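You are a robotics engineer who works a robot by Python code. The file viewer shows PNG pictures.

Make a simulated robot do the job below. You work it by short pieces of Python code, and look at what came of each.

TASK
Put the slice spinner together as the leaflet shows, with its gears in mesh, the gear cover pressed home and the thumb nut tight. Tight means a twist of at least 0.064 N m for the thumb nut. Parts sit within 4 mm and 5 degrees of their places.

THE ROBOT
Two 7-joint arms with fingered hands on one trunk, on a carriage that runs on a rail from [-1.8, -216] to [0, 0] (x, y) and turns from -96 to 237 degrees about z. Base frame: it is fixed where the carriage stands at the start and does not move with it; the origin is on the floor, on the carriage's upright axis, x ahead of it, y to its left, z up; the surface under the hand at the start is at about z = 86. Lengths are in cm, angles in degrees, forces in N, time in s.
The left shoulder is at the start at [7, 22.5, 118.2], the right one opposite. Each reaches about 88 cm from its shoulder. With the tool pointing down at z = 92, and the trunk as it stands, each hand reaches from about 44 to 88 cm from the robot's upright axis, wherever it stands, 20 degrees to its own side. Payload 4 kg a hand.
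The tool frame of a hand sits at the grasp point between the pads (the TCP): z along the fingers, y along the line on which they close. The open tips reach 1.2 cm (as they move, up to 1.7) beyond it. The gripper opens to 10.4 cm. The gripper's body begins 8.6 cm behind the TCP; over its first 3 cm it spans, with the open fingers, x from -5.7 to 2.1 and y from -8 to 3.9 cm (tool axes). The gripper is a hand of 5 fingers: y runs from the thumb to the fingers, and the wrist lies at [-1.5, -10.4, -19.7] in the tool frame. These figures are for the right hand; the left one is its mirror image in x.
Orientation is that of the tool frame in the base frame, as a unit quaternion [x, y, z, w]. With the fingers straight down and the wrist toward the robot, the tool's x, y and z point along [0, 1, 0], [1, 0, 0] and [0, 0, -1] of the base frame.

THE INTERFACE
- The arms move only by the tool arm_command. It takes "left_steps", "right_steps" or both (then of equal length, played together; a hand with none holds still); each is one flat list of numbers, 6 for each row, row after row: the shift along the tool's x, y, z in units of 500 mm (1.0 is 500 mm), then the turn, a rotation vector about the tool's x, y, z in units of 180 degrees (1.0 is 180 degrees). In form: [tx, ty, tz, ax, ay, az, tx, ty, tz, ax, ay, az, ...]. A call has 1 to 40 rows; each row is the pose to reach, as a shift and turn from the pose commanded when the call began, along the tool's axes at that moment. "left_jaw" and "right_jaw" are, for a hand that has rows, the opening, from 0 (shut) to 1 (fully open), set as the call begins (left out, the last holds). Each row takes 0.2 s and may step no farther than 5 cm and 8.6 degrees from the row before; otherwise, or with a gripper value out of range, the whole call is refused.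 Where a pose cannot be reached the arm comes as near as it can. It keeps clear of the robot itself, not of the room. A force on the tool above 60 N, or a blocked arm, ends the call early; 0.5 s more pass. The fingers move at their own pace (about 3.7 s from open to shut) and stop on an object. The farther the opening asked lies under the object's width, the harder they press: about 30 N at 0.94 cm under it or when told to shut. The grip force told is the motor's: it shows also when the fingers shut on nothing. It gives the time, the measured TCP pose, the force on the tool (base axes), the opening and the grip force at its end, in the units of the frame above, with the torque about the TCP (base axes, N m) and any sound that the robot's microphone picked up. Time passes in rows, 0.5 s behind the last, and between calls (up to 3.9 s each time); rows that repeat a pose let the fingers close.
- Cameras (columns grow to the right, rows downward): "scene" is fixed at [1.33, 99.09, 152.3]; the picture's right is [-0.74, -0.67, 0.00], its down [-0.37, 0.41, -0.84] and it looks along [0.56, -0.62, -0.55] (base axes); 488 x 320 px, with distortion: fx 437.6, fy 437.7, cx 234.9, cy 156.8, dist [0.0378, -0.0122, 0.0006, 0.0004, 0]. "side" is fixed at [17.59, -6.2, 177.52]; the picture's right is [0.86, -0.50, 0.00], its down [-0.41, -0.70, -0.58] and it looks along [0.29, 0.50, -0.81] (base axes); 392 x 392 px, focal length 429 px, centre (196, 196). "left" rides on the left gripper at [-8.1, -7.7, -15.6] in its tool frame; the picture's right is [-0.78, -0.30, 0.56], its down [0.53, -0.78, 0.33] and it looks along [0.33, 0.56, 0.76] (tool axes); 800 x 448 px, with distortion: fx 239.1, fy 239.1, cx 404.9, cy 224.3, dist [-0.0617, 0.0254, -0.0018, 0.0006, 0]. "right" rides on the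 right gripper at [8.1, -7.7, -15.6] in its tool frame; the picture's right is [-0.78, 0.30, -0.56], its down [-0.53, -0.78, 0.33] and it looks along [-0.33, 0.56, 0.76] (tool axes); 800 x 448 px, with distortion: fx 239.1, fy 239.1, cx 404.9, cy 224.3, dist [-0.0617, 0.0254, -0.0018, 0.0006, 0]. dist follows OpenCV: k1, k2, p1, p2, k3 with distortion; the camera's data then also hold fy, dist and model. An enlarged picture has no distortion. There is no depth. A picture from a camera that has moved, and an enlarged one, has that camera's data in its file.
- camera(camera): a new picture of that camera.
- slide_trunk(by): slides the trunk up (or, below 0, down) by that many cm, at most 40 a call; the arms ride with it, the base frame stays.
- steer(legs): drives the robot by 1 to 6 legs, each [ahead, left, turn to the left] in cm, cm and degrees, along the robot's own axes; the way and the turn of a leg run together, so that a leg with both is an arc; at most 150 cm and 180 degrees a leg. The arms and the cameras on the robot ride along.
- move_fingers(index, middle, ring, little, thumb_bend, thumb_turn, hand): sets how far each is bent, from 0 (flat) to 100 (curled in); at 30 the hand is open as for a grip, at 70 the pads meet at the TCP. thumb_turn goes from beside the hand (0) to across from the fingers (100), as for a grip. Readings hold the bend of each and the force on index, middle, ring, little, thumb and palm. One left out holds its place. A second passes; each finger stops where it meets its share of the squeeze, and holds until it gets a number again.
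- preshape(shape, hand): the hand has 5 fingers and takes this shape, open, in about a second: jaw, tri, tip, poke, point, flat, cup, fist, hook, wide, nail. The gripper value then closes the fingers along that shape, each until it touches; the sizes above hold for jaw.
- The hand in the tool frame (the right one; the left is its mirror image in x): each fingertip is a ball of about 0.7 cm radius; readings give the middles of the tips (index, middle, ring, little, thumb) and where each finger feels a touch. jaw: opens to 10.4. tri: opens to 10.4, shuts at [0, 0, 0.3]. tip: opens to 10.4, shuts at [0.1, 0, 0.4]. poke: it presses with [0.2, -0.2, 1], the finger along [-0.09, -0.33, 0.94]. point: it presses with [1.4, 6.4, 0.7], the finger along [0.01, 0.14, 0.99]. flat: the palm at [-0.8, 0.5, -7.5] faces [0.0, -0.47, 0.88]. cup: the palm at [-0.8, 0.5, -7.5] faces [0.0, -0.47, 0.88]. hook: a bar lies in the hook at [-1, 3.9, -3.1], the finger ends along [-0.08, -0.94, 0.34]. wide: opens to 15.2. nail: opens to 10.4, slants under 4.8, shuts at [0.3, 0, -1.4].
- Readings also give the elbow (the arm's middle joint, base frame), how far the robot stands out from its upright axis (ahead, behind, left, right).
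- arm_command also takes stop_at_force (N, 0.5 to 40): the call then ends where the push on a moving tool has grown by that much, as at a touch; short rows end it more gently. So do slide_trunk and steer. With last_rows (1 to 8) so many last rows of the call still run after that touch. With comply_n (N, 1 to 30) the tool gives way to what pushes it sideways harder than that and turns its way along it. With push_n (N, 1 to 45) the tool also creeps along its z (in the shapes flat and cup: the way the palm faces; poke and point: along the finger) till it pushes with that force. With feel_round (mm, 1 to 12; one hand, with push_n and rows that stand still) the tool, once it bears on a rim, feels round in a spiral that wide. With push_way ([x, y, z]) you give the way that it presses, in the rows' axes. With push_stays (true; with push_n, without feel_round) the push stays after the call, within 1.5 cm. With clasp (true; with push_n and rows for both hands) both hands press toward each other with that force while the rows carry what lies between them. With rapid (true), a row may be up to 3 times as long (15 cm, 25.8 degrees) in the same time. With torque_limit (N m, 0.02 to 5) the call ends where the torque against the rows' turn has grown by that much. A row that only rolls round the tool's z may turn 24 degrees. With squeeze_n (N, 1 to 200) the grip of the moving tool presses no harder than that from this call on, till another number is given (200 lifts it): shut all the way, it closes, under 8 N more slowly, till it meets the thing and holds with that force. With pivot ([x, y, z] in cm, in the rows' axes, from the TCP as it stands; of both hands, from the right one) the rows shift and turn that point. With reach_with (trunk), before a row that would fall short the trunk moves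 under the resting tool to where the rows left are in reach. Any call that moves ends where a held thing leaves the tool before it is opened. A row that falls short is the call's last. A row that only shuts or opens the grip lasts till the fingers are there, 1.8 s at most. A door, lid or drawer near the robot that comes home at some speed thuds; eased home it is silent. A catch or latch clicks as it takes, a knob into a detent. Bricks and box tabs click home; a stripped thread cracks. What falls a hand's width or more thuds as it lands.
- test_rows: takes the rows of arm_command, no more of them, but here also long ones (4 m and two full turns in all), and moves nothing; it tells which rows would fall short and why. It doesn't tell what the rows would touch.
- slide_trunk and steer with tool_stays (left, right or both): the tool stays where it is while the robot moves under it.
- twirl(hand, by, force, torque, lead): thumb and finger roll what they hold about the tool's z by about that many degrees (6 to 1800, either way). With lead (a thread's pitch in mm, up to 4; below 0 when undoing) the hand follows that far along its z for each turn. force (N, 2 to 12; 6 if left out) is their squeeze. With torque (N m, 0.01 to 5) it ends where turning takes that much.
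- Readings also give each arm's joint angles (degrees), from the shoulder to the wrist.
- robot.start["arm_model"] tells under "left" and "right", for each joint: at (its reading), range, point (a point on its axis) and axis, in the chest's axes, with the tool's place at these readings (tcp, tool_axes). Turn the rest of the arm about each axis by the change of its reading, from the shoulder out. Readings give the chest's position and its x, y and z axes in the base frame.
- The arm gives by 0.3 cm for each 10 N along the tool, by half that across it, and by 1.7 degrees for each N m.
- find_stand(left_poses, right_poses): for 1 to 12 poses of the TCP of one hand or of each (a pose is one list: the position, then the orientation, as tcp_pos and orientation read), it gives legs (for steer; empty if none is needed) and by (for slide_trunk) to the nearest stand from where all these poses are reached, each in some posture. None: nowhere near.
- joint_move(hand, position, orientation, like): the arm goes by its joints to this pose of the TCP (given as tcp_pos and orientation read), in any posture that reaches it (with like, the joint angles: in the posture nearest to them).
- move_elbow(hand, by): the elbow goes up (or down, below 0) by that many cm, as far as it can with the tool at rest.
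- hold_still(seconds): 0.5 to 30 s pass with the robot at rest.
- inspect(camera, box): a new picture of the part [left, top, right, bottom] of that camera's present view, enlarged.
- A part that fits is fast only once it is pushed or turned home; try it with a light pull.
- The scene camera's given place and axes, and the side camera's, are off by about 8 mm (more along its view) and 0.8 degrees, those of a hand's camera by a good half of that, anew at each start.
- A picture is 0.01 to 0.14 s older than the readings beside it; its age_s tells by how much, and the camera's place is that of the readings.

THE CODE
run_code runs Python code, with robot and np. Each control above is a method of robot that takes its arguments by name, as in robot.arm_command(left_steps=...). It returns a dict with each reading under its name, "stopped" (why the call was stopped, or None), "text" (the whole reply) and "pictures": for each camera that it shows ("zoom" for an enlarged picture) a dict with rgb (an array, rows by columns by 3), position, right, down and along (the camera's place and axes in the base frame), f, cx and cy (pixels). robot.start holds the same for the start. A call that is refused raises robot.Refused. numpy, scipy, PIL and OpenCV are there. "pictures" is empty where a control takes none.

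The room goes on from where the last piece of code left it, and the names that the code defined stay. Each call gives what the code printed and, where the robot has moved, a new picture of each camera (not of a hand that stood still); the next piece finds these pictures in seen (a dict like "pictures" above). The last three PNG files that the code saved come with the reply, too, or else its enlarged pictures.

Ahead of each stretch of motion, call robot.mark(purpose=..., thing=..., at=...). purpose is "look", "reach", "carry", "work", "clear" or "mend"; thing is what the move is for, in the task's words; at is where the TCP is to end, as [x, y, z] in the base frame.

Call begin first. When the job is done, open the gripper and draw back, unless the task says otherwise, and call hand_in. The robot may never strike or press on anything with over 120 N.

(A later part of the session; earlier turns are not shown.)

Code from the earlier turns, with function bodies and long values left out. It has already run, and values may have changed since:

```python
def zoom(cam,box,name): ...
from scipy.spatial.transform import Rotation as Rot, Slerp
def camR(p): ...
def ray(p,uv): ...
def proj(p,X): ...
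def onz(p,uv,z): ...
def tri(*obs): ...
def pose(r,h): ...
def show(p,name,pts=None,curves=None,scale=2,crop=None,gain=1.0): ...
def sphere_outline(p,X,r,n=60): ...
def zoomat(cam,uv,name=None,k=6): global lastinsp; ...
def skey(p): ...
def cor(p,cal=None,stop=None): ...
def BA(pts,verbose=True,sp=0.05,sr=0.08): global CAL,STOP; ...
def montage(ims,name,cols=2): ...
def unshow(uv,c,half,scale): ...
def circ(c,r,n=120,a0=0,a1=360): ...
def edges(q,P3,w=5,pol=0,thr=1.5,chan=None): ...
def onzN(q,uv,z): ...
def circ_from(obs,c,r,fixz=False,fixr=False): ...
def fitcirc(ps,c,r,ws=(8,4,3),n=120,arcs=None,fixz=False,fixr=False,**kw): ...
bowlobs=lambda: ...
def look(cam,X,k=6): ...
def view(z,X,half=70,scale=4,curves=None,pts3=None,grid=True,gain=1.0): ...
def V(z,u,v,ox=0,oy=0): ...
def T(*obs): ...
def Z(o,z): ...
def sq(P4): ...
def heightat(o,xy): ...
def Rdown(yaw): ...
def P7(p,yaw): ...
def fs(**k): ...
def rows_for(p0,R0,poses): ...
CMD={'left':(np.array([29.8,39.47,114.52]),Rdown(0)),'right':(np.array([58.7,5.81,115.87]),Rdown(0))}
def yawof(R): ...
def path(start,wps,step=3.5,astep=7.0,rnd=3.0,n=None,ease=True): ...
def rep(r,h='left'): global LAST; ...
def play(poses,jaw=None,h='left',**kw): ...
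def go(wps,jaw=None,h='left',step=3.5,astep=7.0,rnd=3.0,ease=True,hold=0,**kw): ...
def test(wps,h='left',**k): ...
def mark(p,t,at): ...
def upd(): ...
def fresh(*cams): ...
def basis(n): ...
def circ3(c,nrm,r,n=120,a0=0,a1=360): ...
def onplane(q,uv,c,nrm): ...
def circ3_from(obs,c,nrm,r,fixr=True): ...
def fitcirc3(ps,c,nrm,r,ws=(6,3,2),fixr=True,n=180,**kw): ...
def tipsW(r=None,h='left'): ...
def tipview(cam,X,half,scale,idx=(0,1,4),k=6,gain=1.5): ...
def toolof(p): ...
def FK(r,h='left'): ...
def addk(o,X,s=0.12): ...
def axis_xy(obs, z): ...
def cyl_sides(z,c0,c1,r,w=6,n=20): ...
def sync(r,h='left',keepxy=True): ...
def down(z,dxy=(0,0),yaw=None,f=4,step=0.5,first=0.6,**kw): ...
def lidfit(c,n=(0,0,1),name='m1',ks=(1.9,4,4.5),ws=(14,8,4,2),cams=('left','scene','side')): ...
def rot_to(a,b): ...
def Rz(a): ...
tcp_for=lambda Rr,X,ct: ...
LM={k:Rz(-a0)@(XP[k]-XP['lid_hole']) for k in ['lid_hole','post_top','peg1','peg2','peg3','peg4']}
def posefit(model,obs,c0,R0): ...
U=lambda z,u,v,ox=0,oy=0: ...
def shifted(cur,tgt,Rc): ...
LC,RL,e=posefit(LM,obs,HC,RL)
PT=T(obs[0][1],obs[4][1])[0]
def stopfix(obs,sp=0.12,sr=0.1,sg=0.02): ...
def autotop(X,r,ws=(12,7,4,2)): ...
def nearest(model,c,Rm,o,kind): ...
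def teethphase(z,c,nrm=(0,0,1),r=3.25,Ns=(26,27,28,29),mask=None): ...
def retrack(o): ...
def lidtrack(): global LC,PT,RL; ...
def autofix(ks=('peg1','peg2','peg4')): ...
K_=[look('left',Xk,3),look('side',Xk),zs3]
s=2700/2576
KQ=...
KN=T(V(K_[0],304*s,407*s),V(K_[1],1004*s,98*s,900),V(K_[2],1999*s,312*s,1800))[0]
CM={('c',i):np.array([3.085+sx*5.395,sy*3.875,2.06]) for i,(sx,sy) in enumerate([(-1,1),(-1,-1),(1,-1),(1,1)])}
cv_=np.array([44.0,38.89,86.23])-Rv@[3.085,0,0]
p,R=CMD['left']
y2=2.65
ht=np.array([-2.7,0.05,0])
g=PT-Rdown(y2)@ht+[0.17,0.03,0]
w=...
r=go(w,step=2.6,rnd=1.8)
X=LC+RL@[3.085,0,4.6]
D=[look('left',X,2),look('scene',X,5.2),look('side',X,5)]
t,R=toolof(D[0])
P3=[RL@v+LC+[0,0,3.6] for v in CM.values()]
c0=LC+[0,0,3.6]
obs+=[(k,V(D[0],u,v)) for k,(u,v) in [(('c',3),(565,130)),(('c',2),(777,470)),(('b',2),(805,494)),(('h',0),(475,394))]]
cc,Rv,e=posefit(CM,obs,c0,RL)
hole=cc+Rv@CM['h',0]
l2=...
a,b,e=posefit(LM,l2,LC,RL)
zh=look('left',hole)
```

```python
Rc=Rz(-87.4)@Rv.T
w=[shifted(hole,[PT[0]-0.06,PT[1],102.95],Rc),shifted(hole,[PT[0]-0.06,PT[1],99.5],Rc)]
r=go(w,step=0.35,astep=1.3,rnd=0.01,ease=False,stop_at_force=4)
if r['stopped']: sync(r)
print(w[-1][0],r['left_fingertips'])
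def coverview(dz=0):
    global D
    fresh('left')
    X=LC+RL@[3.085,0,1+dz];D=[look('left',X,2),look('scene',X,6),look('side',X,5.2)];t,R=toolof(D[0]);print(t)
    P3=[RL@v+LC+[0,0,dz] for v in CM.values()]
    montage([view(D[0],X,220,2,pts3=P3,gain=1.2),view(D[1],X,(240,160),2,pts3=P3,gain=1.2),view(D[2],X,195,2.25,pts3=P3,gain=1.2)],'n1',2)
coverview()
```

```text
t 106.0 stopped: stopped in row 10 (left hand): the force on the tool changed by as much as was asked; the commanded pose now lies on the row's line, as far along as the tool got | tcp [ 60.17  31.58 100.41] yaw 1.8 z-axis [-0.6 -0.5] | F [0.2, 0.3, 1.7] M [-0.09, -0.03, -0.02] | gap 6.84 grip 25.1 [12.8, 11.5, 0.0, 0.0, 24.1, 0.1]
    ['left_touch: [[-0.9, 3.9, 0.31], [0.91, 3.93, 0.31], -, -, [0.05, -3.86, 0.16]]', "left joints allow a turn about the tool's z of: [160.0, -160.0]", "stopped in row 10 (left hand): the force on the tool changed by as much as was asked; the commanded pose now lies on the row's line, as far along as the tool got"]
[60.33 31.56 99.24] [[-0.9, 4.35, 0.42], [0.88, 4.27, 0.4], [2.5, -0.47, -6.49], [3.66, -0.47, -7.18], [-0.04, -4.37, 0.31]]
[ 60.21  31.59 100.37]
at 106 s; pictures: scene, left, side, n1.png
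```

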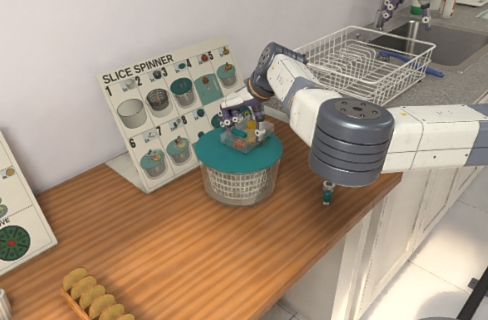

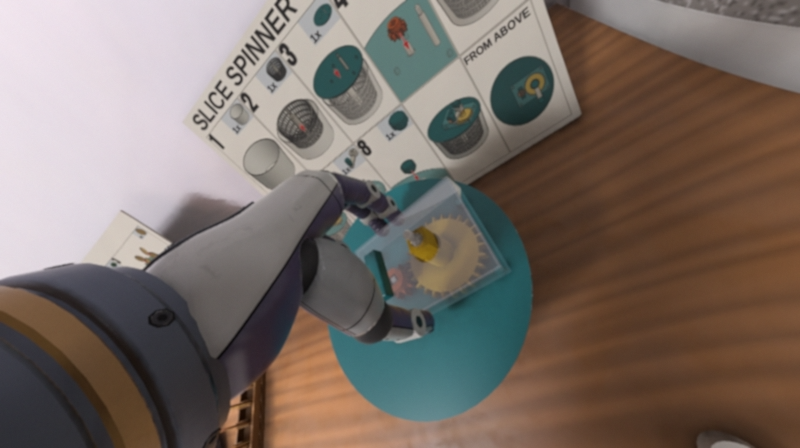

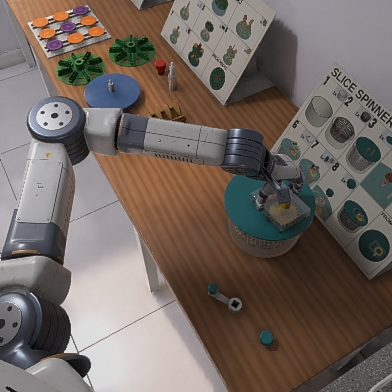

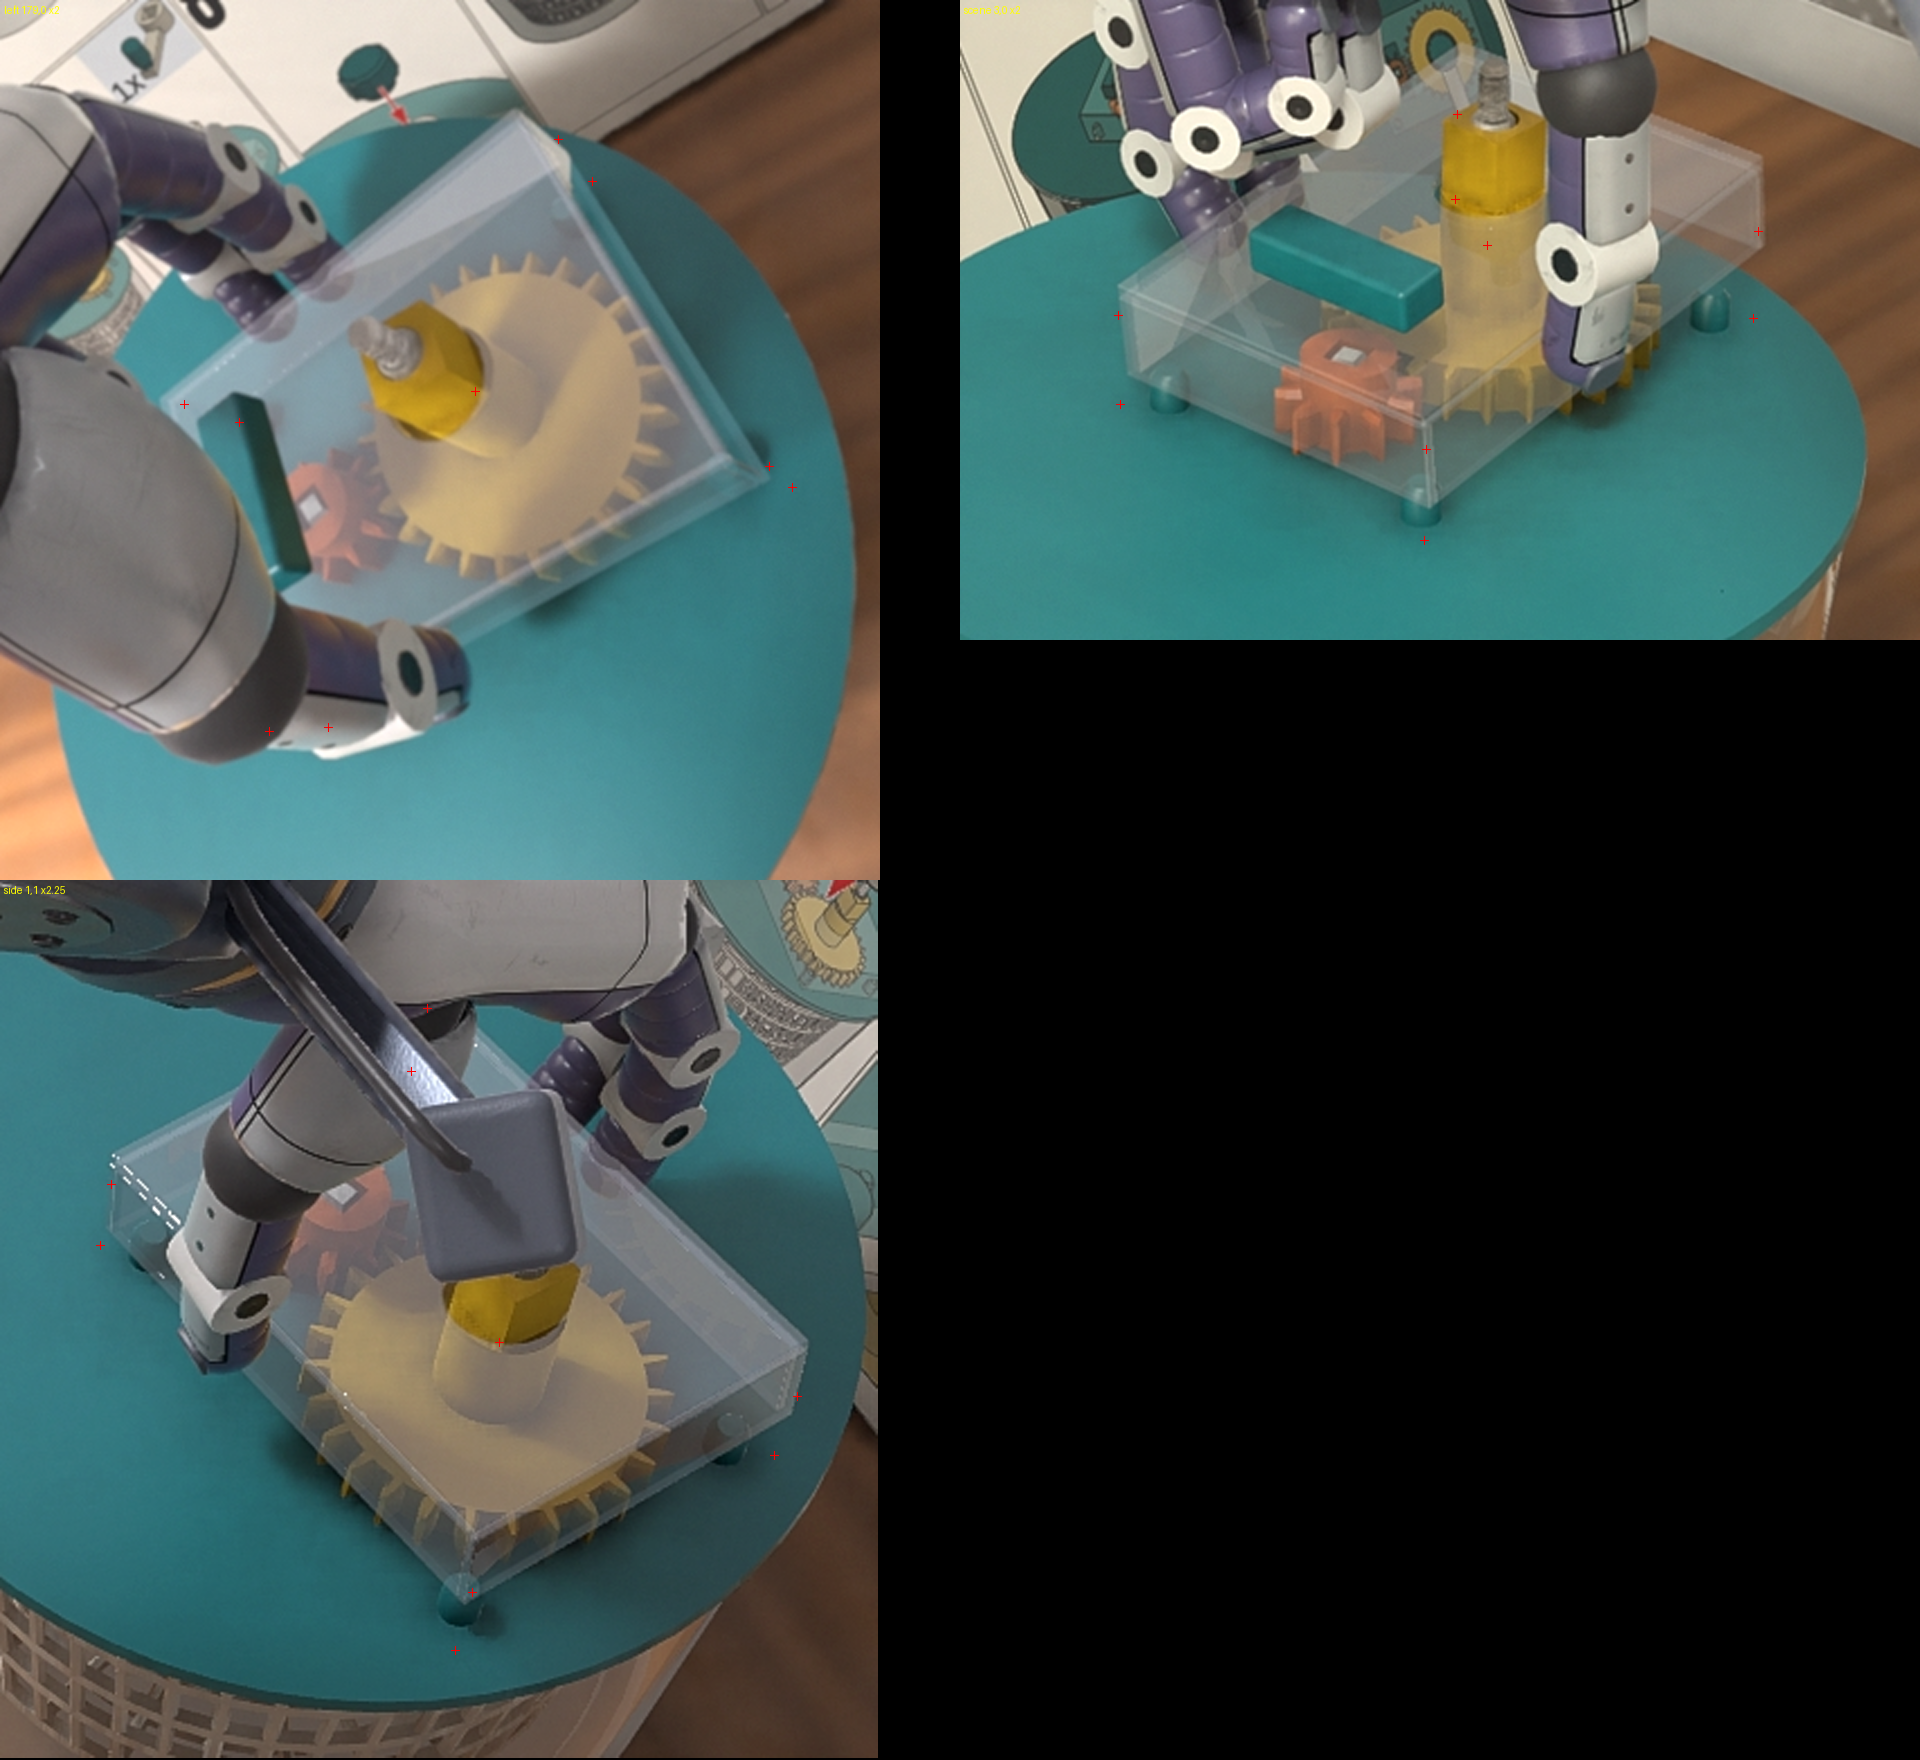

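```python
autofix(('post_top',))
obs=[(k,V(D[1],u,v,960)) for k,(u,v) in [(('c',0),(1118,285)),(('c',1),(1426,419)),(('c',2),(1763,156)),(('c',3),(1459,42)),(('b',2),(1764,245)),(('b',0),(1127,374)),(('b',1),(1431,509))]]
obs+=[(k,V(D[2],u,v,0,880)) for k,(u,v) in [(('c',1),(111,1154)),(('c',2),(476,1539)),(('c',3),(808,1342)),(('b',2),(466,1605)),(('b',3),(792,1412)),(('b',1),(107,1228))]]
obs+=[(k,V(D[0],u,v)) for k,(u,v) in [(('c',3),(520,110)),(('c',2),(735,453)),(('b',2),(772,479))]]
cc,Rv,e=posefit(CM,obs,LC+[0,0,1],RL);hole=cc+Rv@CM['h',0];print(cc,Rv[:2,2]*57.3,np.degrees(np.arctan2(Rv[1,0],Rv[0,0])),e);print('hole',hole,'post',PT)
print(T(V(D[1],1494,67,960),V(D[0],359,335)))
zh=look('left',hole);zh2=look('side',hole);zh3=look('scene',hole)
montage([view(z,hole,s,300/s,curves=[circ3(hole,Rv[:,2],1.2,200)],gain=1.3) for z,s in[(zh,150),(zh2,50),(zh3,50)]],'n2',3)
```

```text
post_top [0.01 0.08 0.  ] 0.003; stopfix [ 0.01 -0.06 -0.02] [-0.01  0.   -0.01] [0.]
[60.11 33.26 98.62] [0.11 5.51] -87.76540663802827 [0.03 0.02 0.05 0.04 0.03 0.04 0.05 0.08 0.04 0.03 0.   0.   0.05 0.06 0.08 0.06]
hole [ 60.29  28.95 101.11] post [ 60.39  28.82 103.89]
(array([ 60.33,  28.85, 103.81]), [0.03, 0.03])
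at 106 s; pictures: n2.png
```

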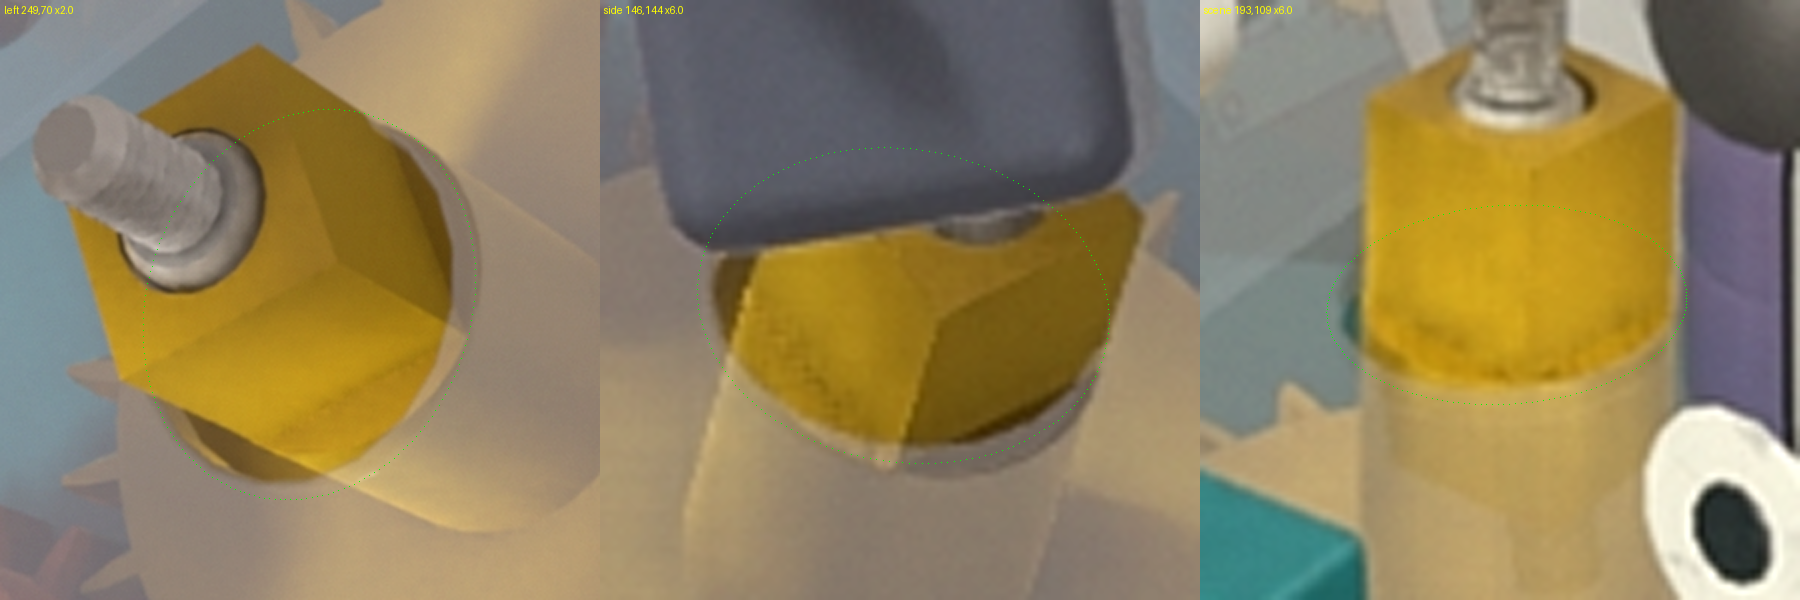

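```python
Rc=Rz(0.3)@Rot.from_rotvec(rot_to(Rv[:,2],[0,0,1]).as_rotvec()*0.75).as_matrix()
w=[shifted(hole,[60.35,28.83,101.15],Rc),shifted(hole,[60.35,28.83,100.65],Rc)]
r=go(w,step=0.2,astep=1.4,rnd=0.01,ease=False,stop_at_force=5)
if r['stopped']: sync(r)
print(w[-1][0]);coverview(0.95)
```

```text
t 107.7 stopped: None | tcp [ 60.3   31.49 100.34] yaw 2.1 z-axis [-0.5  3.5] | F [-0.2, 0.8, 4.0] M [-0.14, 0.03, -0.01] | gap 6.84 grip 24.6 [12.7, 11.5, 0.0, 0.0, 24.4, 0.0]
    ['left_touch: [[-0.91, 3.87, 0.44], [0.84, 3.94, 0.41], -, -, [0.06, -3.88, 0.19]]', "left joints allow a turn about the tool's z of: [180.0, -150.0]"]
[ 60.38  31.48 100.14]
[ 60.26  31.53 100.43]
at 108 s; pictures: scene, left, side, n1.png
```

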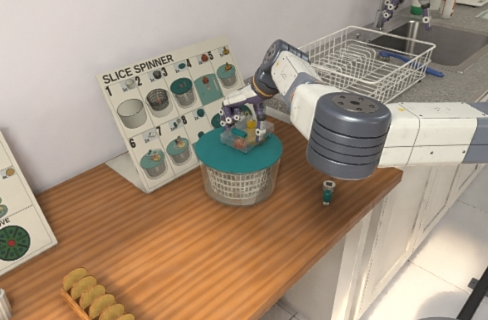

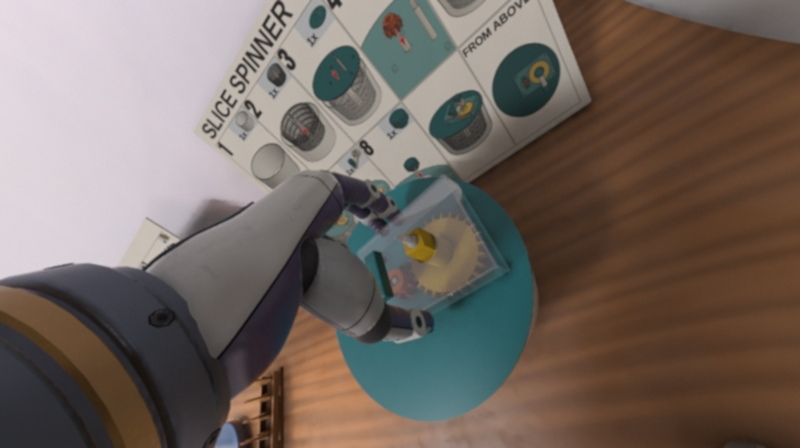

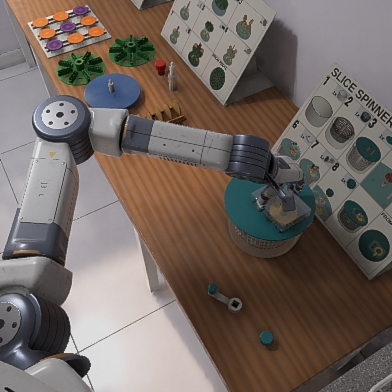

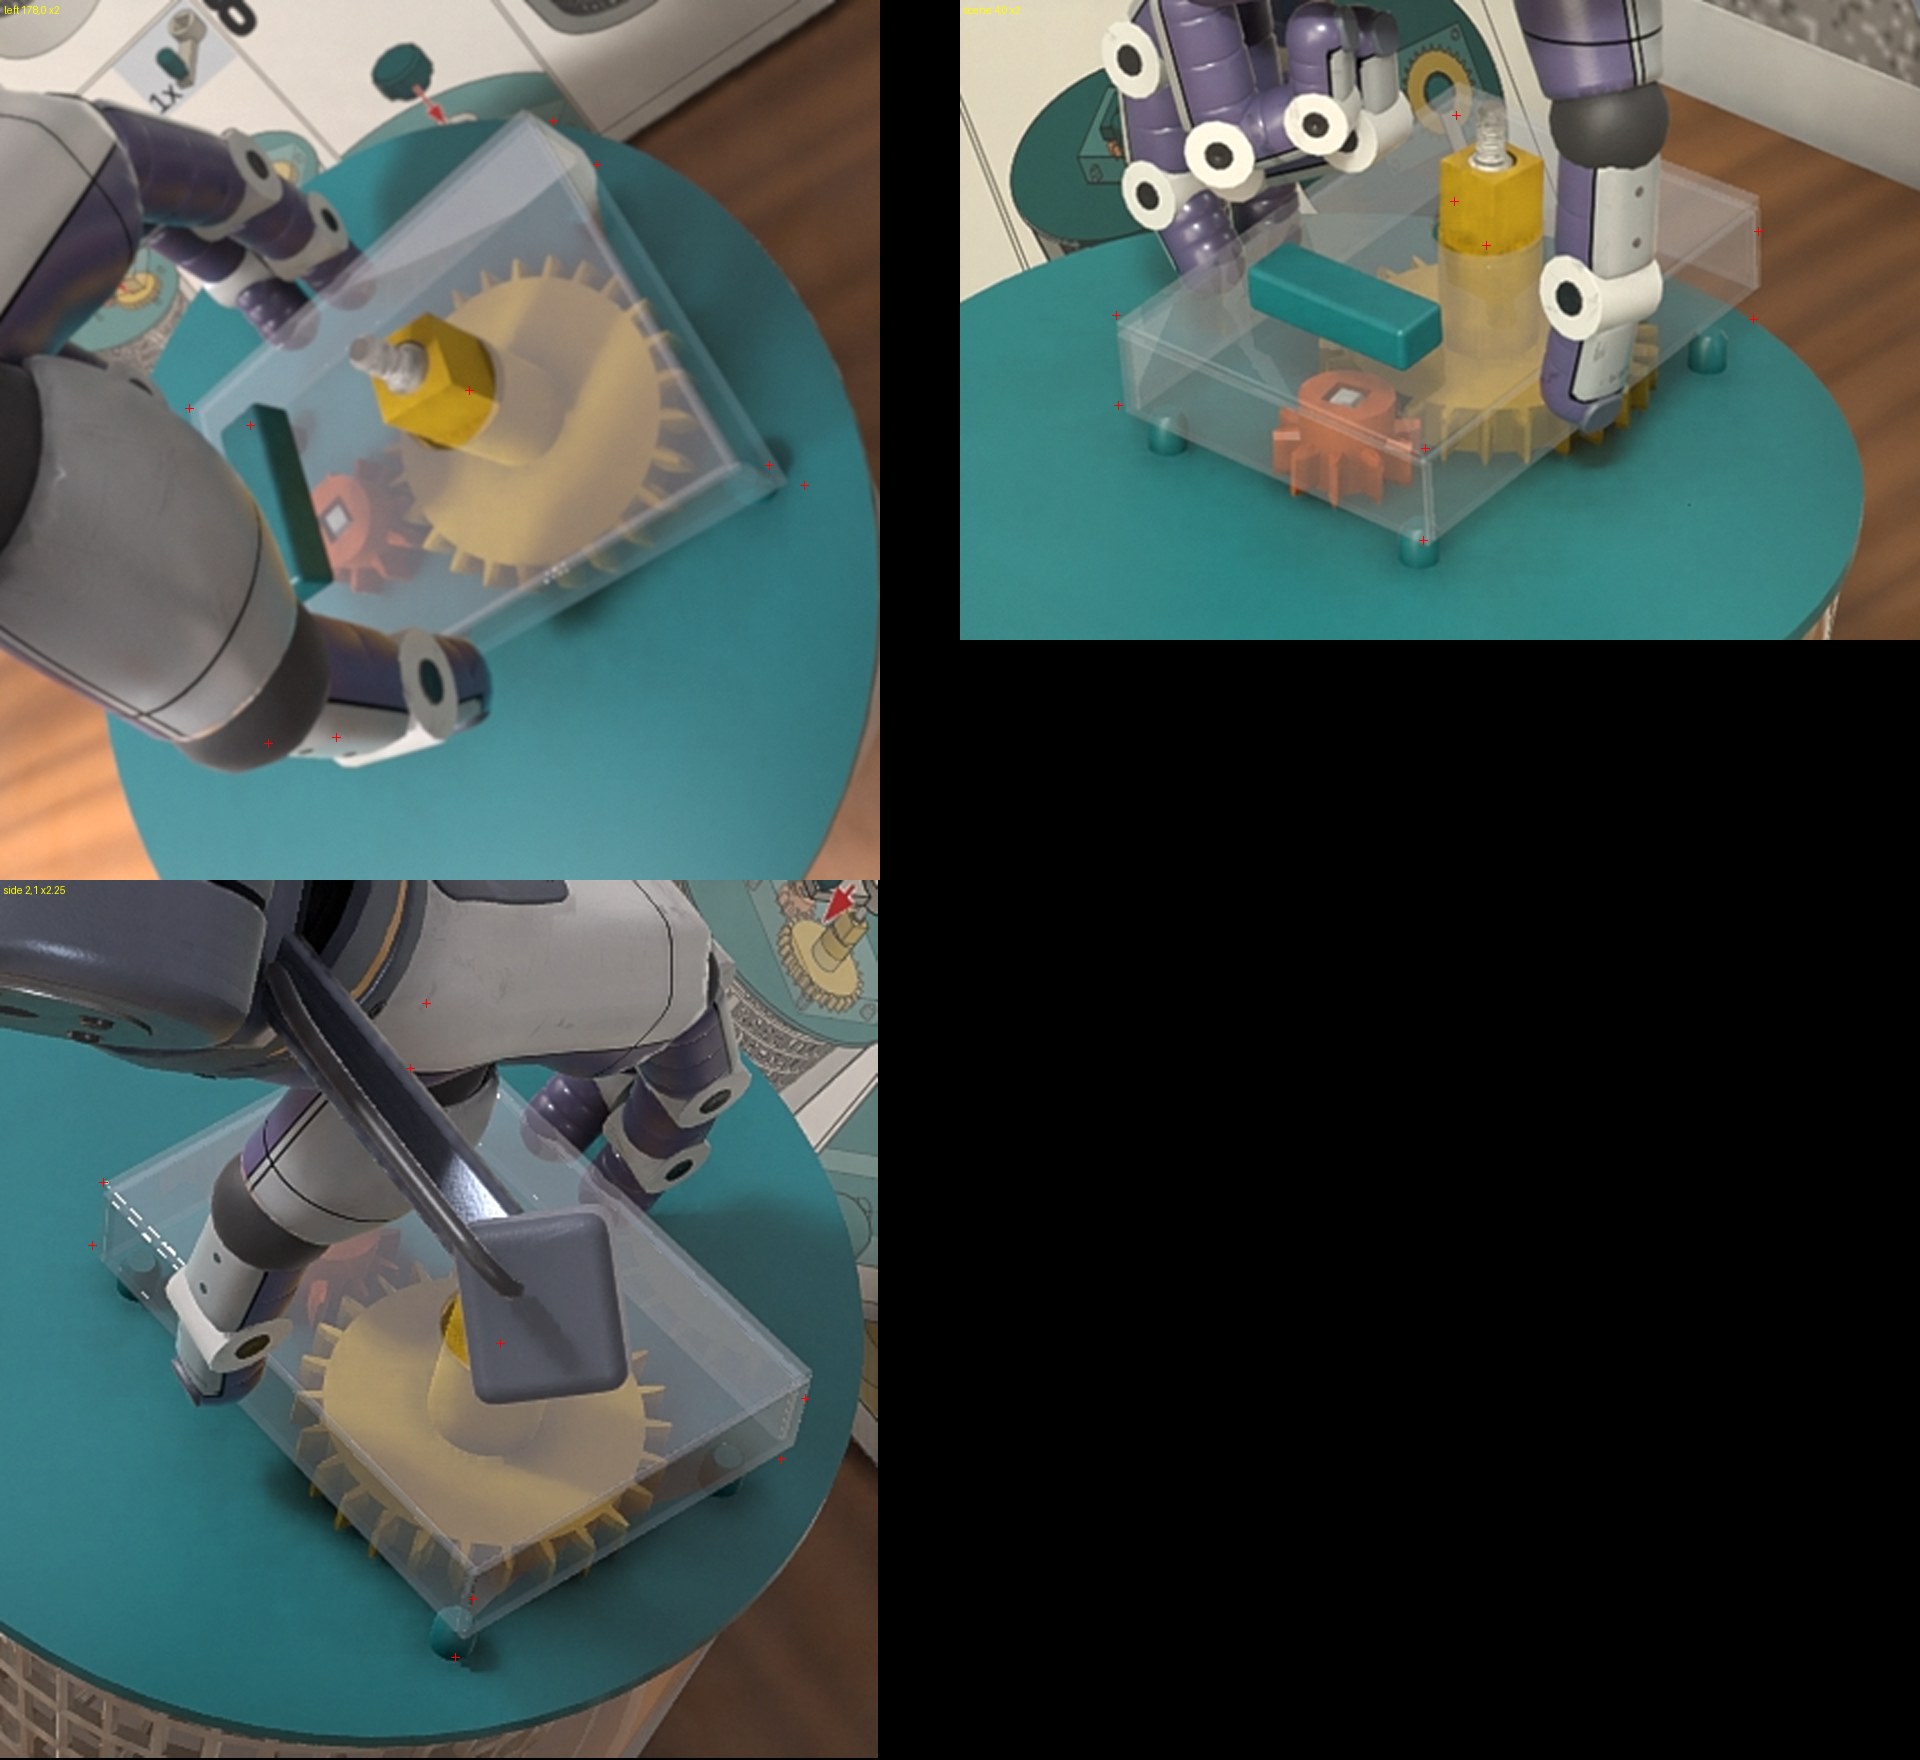

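```python
p,R=CMD['left'];mark('mend','gear cover',p+[0,-0.05,0.75])
r=go([(p+[0,-0.05,0.75],R)],step=0.3,ease=False)
coverview(1.6)
zh=look('left',hole+[0,0,.3]);zh3=look('scene',hole+[0,0,.3])
montage([view(z,hole+[0,0,.3],s,300/s,gain=1.3) for z,s in[(zh,150),(zh3,50)]],'n2',2)
```

```text
t 108.7 stopped: None | tcp [ 60.27  31.51 100.82] yaw 2.2 z-axis [-0.7  3.7] | F [0.3, -0.7, 0.8] M [0.0, 0.0, 0.01] | gap 6.84 grip 24.7 [13.1, 11.4, 0.0, 0.0, 24.3, 0.0]
    ['left_touch: [[-0.77, 3.88, 0.45], [0.9, 3.93, 0.4], -, -, [-0.02, -3.95, 0.21]]', "left joints allow a turn about the tool's z of: [180.0, -150.0]"]
[ 60.25  31.36 100.85]
at 109 s; pictures: scene, left, side, n1.png, n2.png
```

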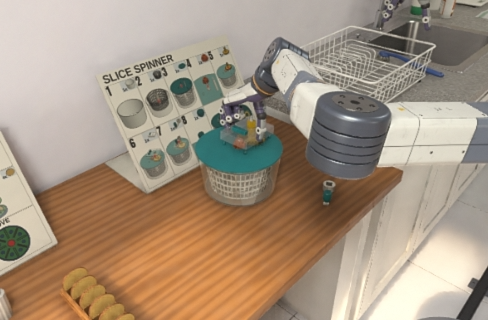

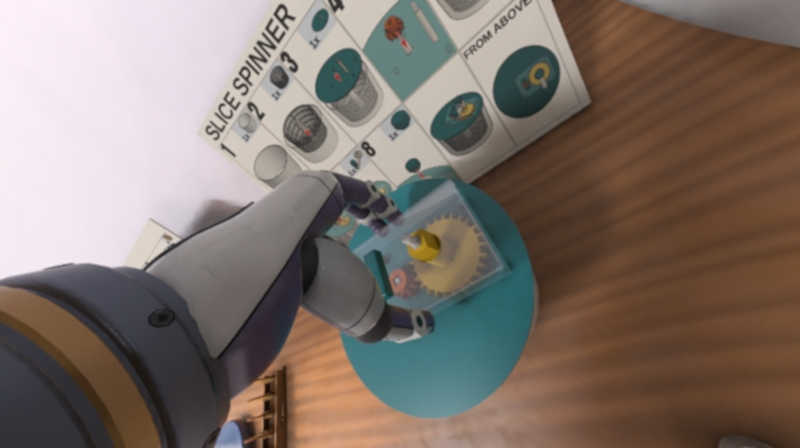

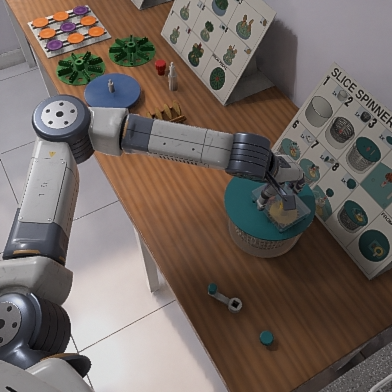

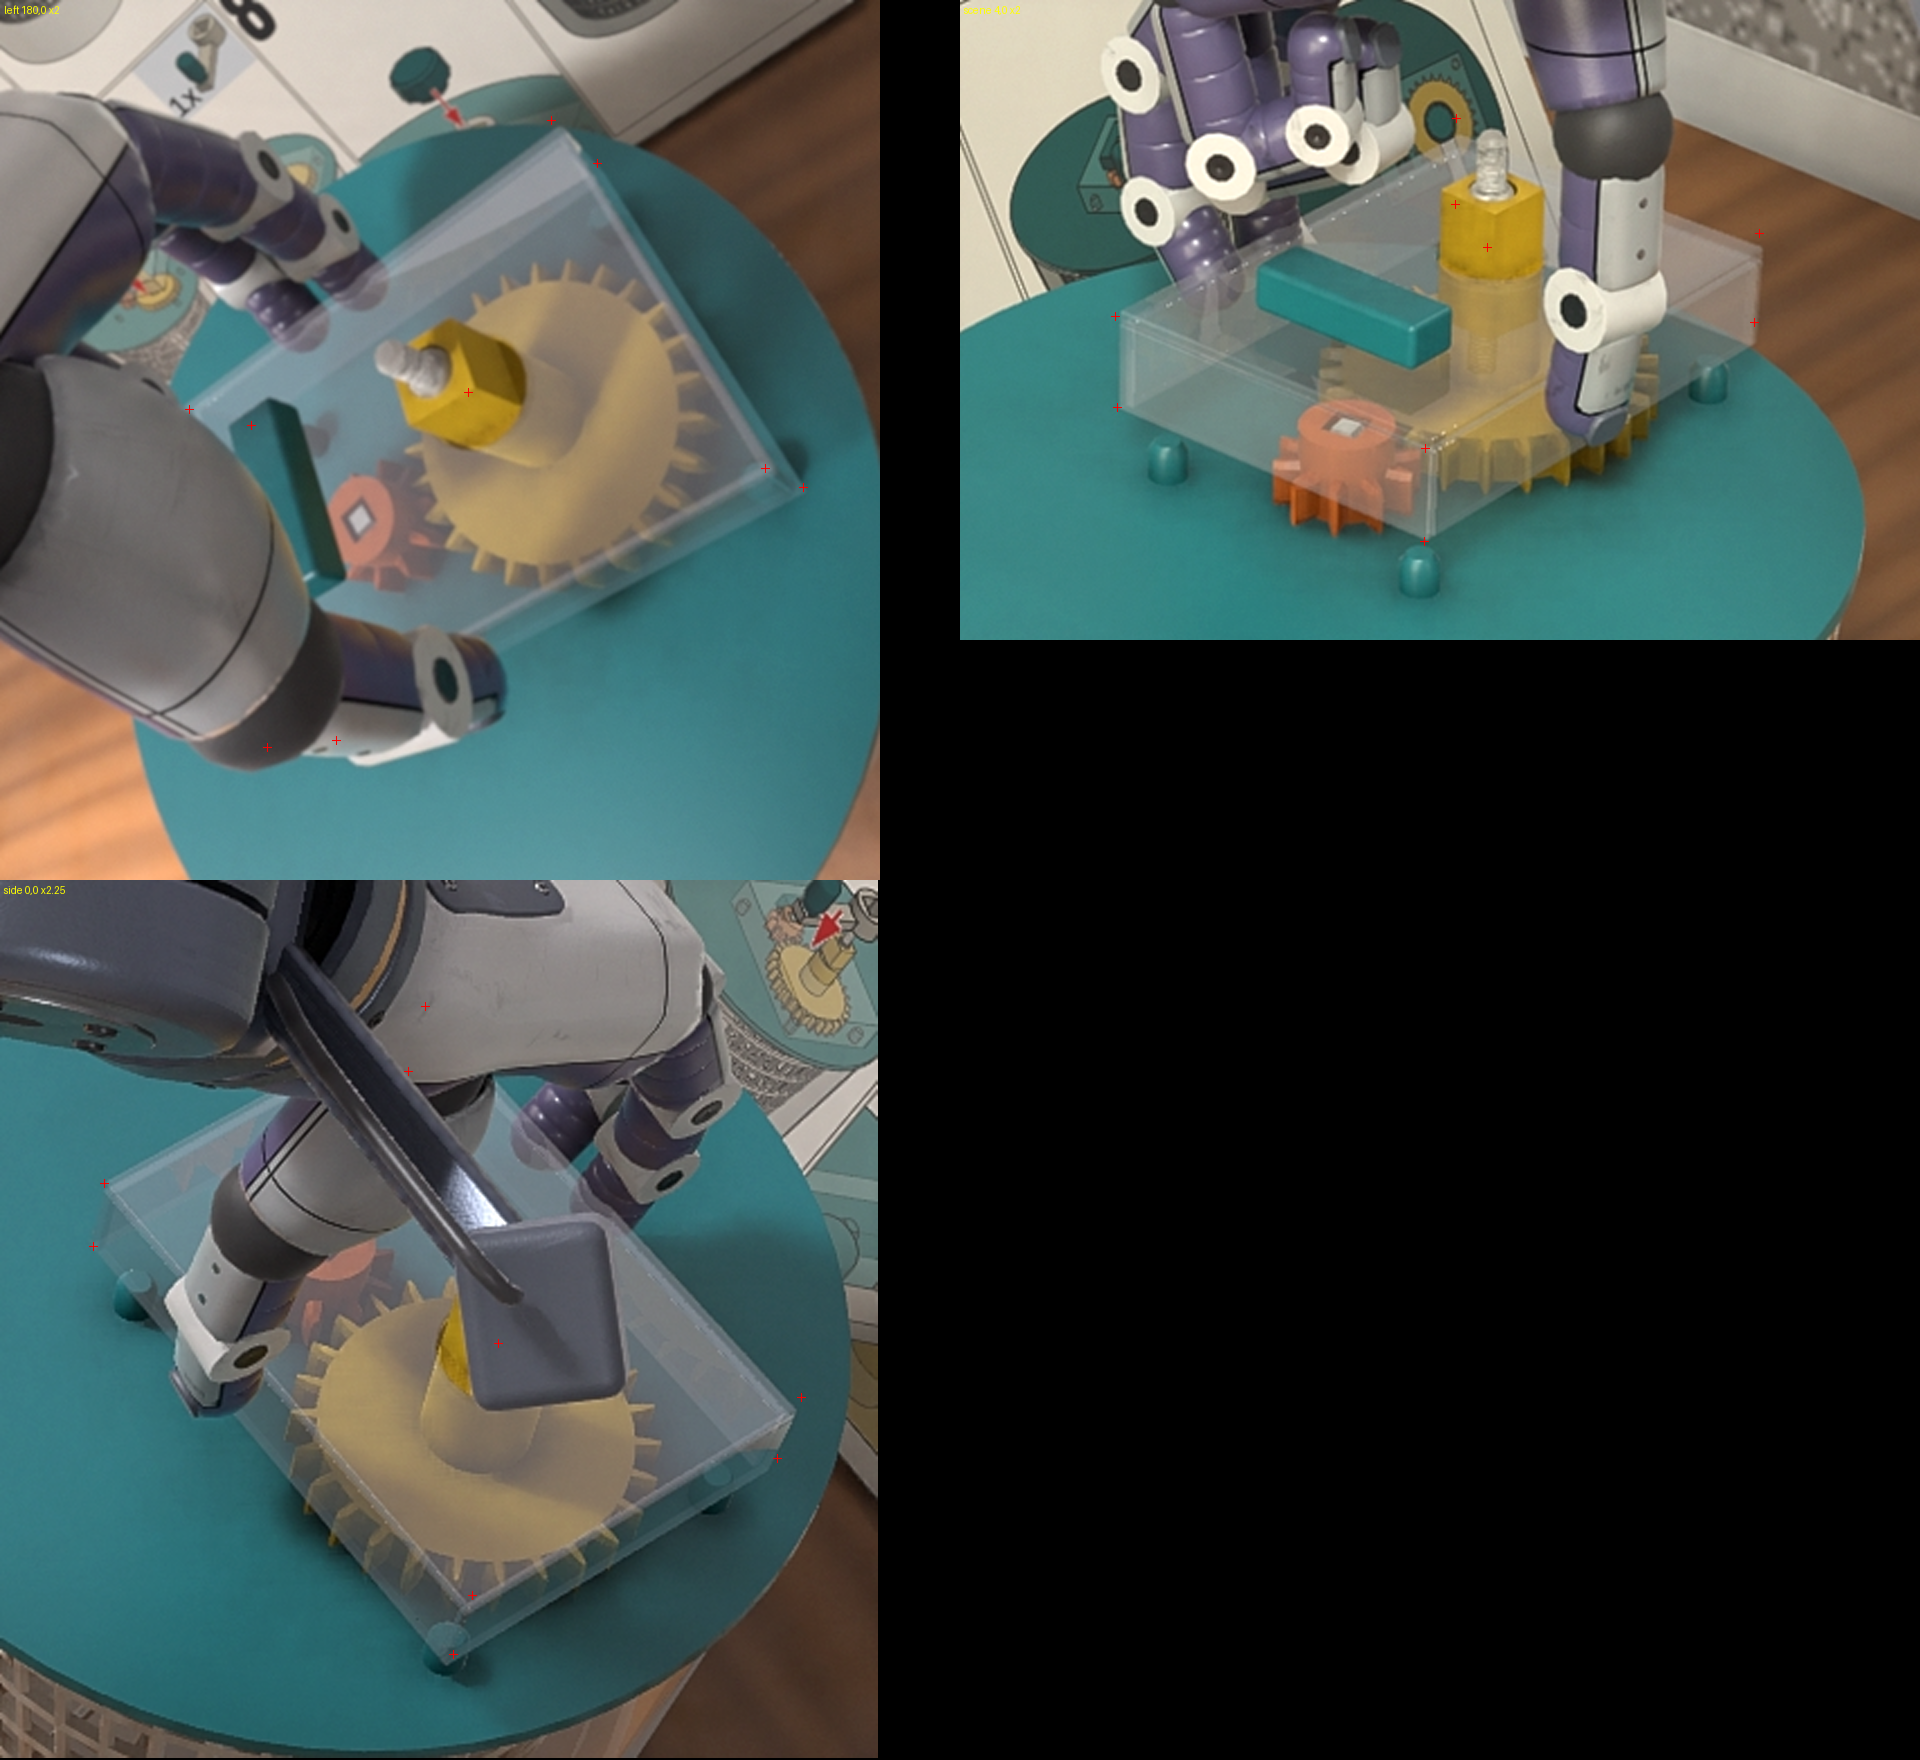

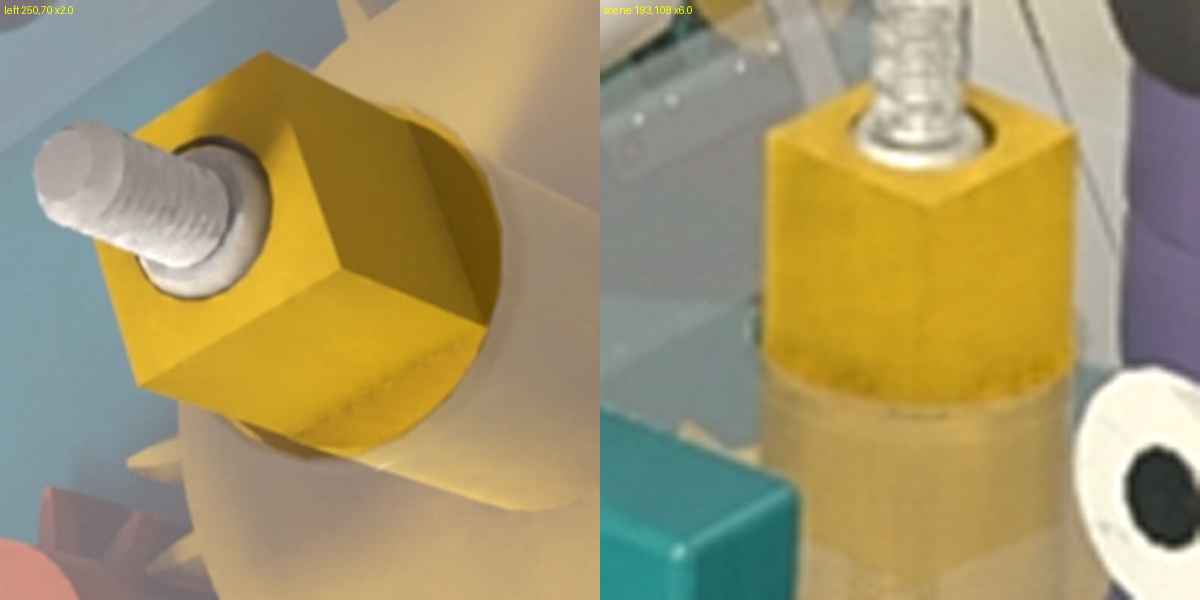

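```python
l2=[('post_top',V(D[1],1493,135,960)),('peg3',V(D[1],1167,441,960)),('peg2',V(D[1],1420,553,960)),('peg4',V(D[1],1710,364,960)),('peg2',V(D[2],136,1283,0,880)),('peg4',V(D[2],450,1637,0,880)),('peg1',V(D[2],718,1477,0,880))]
a,b,e=posefit(LM,l2,LC,RL);print(a,np.degrees(np.arctan2(b[1,0],b[0,0])),b[:2,2]*57.3,e)
LC=a;RL=Rz(np.degrees(np.arctan2(b[1,0],b[0,0])));PT=LC+RL@LM['post_top']
autofix(('post_top',))
obs=[(k,V(D[1],u,v,960)) for k,(u,v) in [(('c',0),(1118,313)),(('c',1),(1433,447)),(('c',2),(1763,247)),(('c',3),(1454,135)),(('b',2),(1754,340)),(('b',0),(1119,406)),(('b',1),(1428,540))]]
obs+=[(k,V(D[2],u,v,0,880)) for k,(u,v) in [(('c',1),(105,1184)),(('c',2),(469,1610)),(('c',3),(797,1411)),(('b',2),(448,1666)),(('b',3),(770,1470)),(('b',1),(93,1244))]]
obs+=[(k,V(D[0],u,v)) for k,(u,v) in [(('c',3),(561,127)),(('c',2),(773,469)),(('b',2),(803,494))]]
cc,Rv,e=posefit(CM,obs,LC+[0,0,1],RL);hole=cc+Rv@CM['h',0];print(cc,Rv[:2,2]*57.3,np.degrees(np.arctan2(Rv[1,0],Rv[0,0])),e);print('hole',hole,'post',PT)
print('gear sq',sq([Z(V(zh,u,v),102.59) for u,v in [(266,51),(340,267),(139,387)]]+[2*Z(V(zh,202.5,219),102.59)-Z(V(zh,340,267),102.59)]),(Z(V(zh,266,51),102.59)+Z(V(zh,139,387),102.59))/2)
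print('hole rim',circ_from([(cor(zh),[V(zh,u,v)[1] for u,v in [(410,107),(463,137),(490,180),(502,250),(487,330),(440,407),(383,448),(320,460),(250,440)]])],hole,1.13,fixz=True))
view(zh,hole,150,2,curves=[circ3(hole,Rv[:,2],1.13,200)],gain=1.3).save('n2.png')
```

```text
[60.18 33.33 97.62] -87.54545119392616 [-0.14 -0.17] [0.02 0.02 0.01 0.04 0.07 0.03 0.04]
post_top [0.12 0.04 0.  ] 0.003; stopfix [-0.08 -0.01 -0.05] [-0.01  0.01  0.  ] [0.]
[60.11 33.4  99.24] [ 0.25 -2.52] -87.19282529958514 [0.03 0.07 0.05 0.1  0.02 0.02 0.04 0.02 0.   0.02 0.02 0.02 0.06 0.02 0.02 0.08]
hole [ 60.35  28.78 101.1 ] post [ 60.38  28.78 103.86]
gear sq (array([60.35, 28.74]), np.float64(-1.6), 1.447) [ 60.36  28.74 102.59]
hole rim (array([ 60.38,  28.77, 101.1 ]), np.float64(1.1496307100586785), 0.005009913822620948)
at 109 s; pictures: n2.png
```

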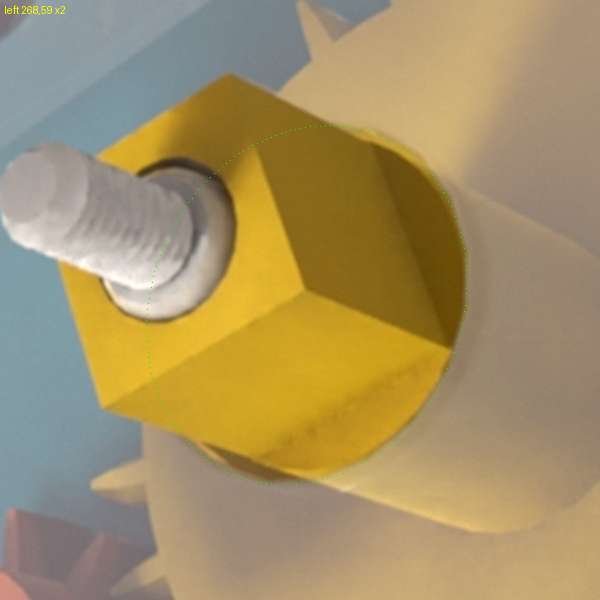

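```python
mark('carry','gear cover',[60.3,31.5,99.3])
Rc=Rz(-0.3)@Rot.from_rotvec(rot_to(Rv[:,2],[0,0,1]).as_rotvec()*1.0).as_matrix()
w=[shifted(hole,[60.35,28.74,100.75],Rc),shifted(hole,[60.35,28.74,99.55],Rc)]
r=go(w,step=0.2,astep=1.3,rnd=0.01,ease=False,stop_at_force=4.5)
if r['stopped']: sync(r)
print(w[-1][0]);coverview(0)
```

```text
t 110.9 stopped: None | tcp [60.27 31.49 99.39] yaw 1.8 z-axis [-0.2  1.3] | F [0.4, 0.2, 2.2] M [0.02, -0.01, 0.0] | gap 6.83 grip 25.1 [13.1, 11.6, 0.1, 0.0, 24.3, 0.0]
    ['left_touch: [[-0.84, 3.83, 0.4], [0.96, 3.82, 0.39], -, -, [-0.12, -3.91, 0.23]]', "left joints allow a turn about the tool's z of: [180.0, -160.0]"]
[60.4  31.38 99.23]
[60.25 31.4  99.44]
at 111 s; pictures: scene, left, side, n1.png
```

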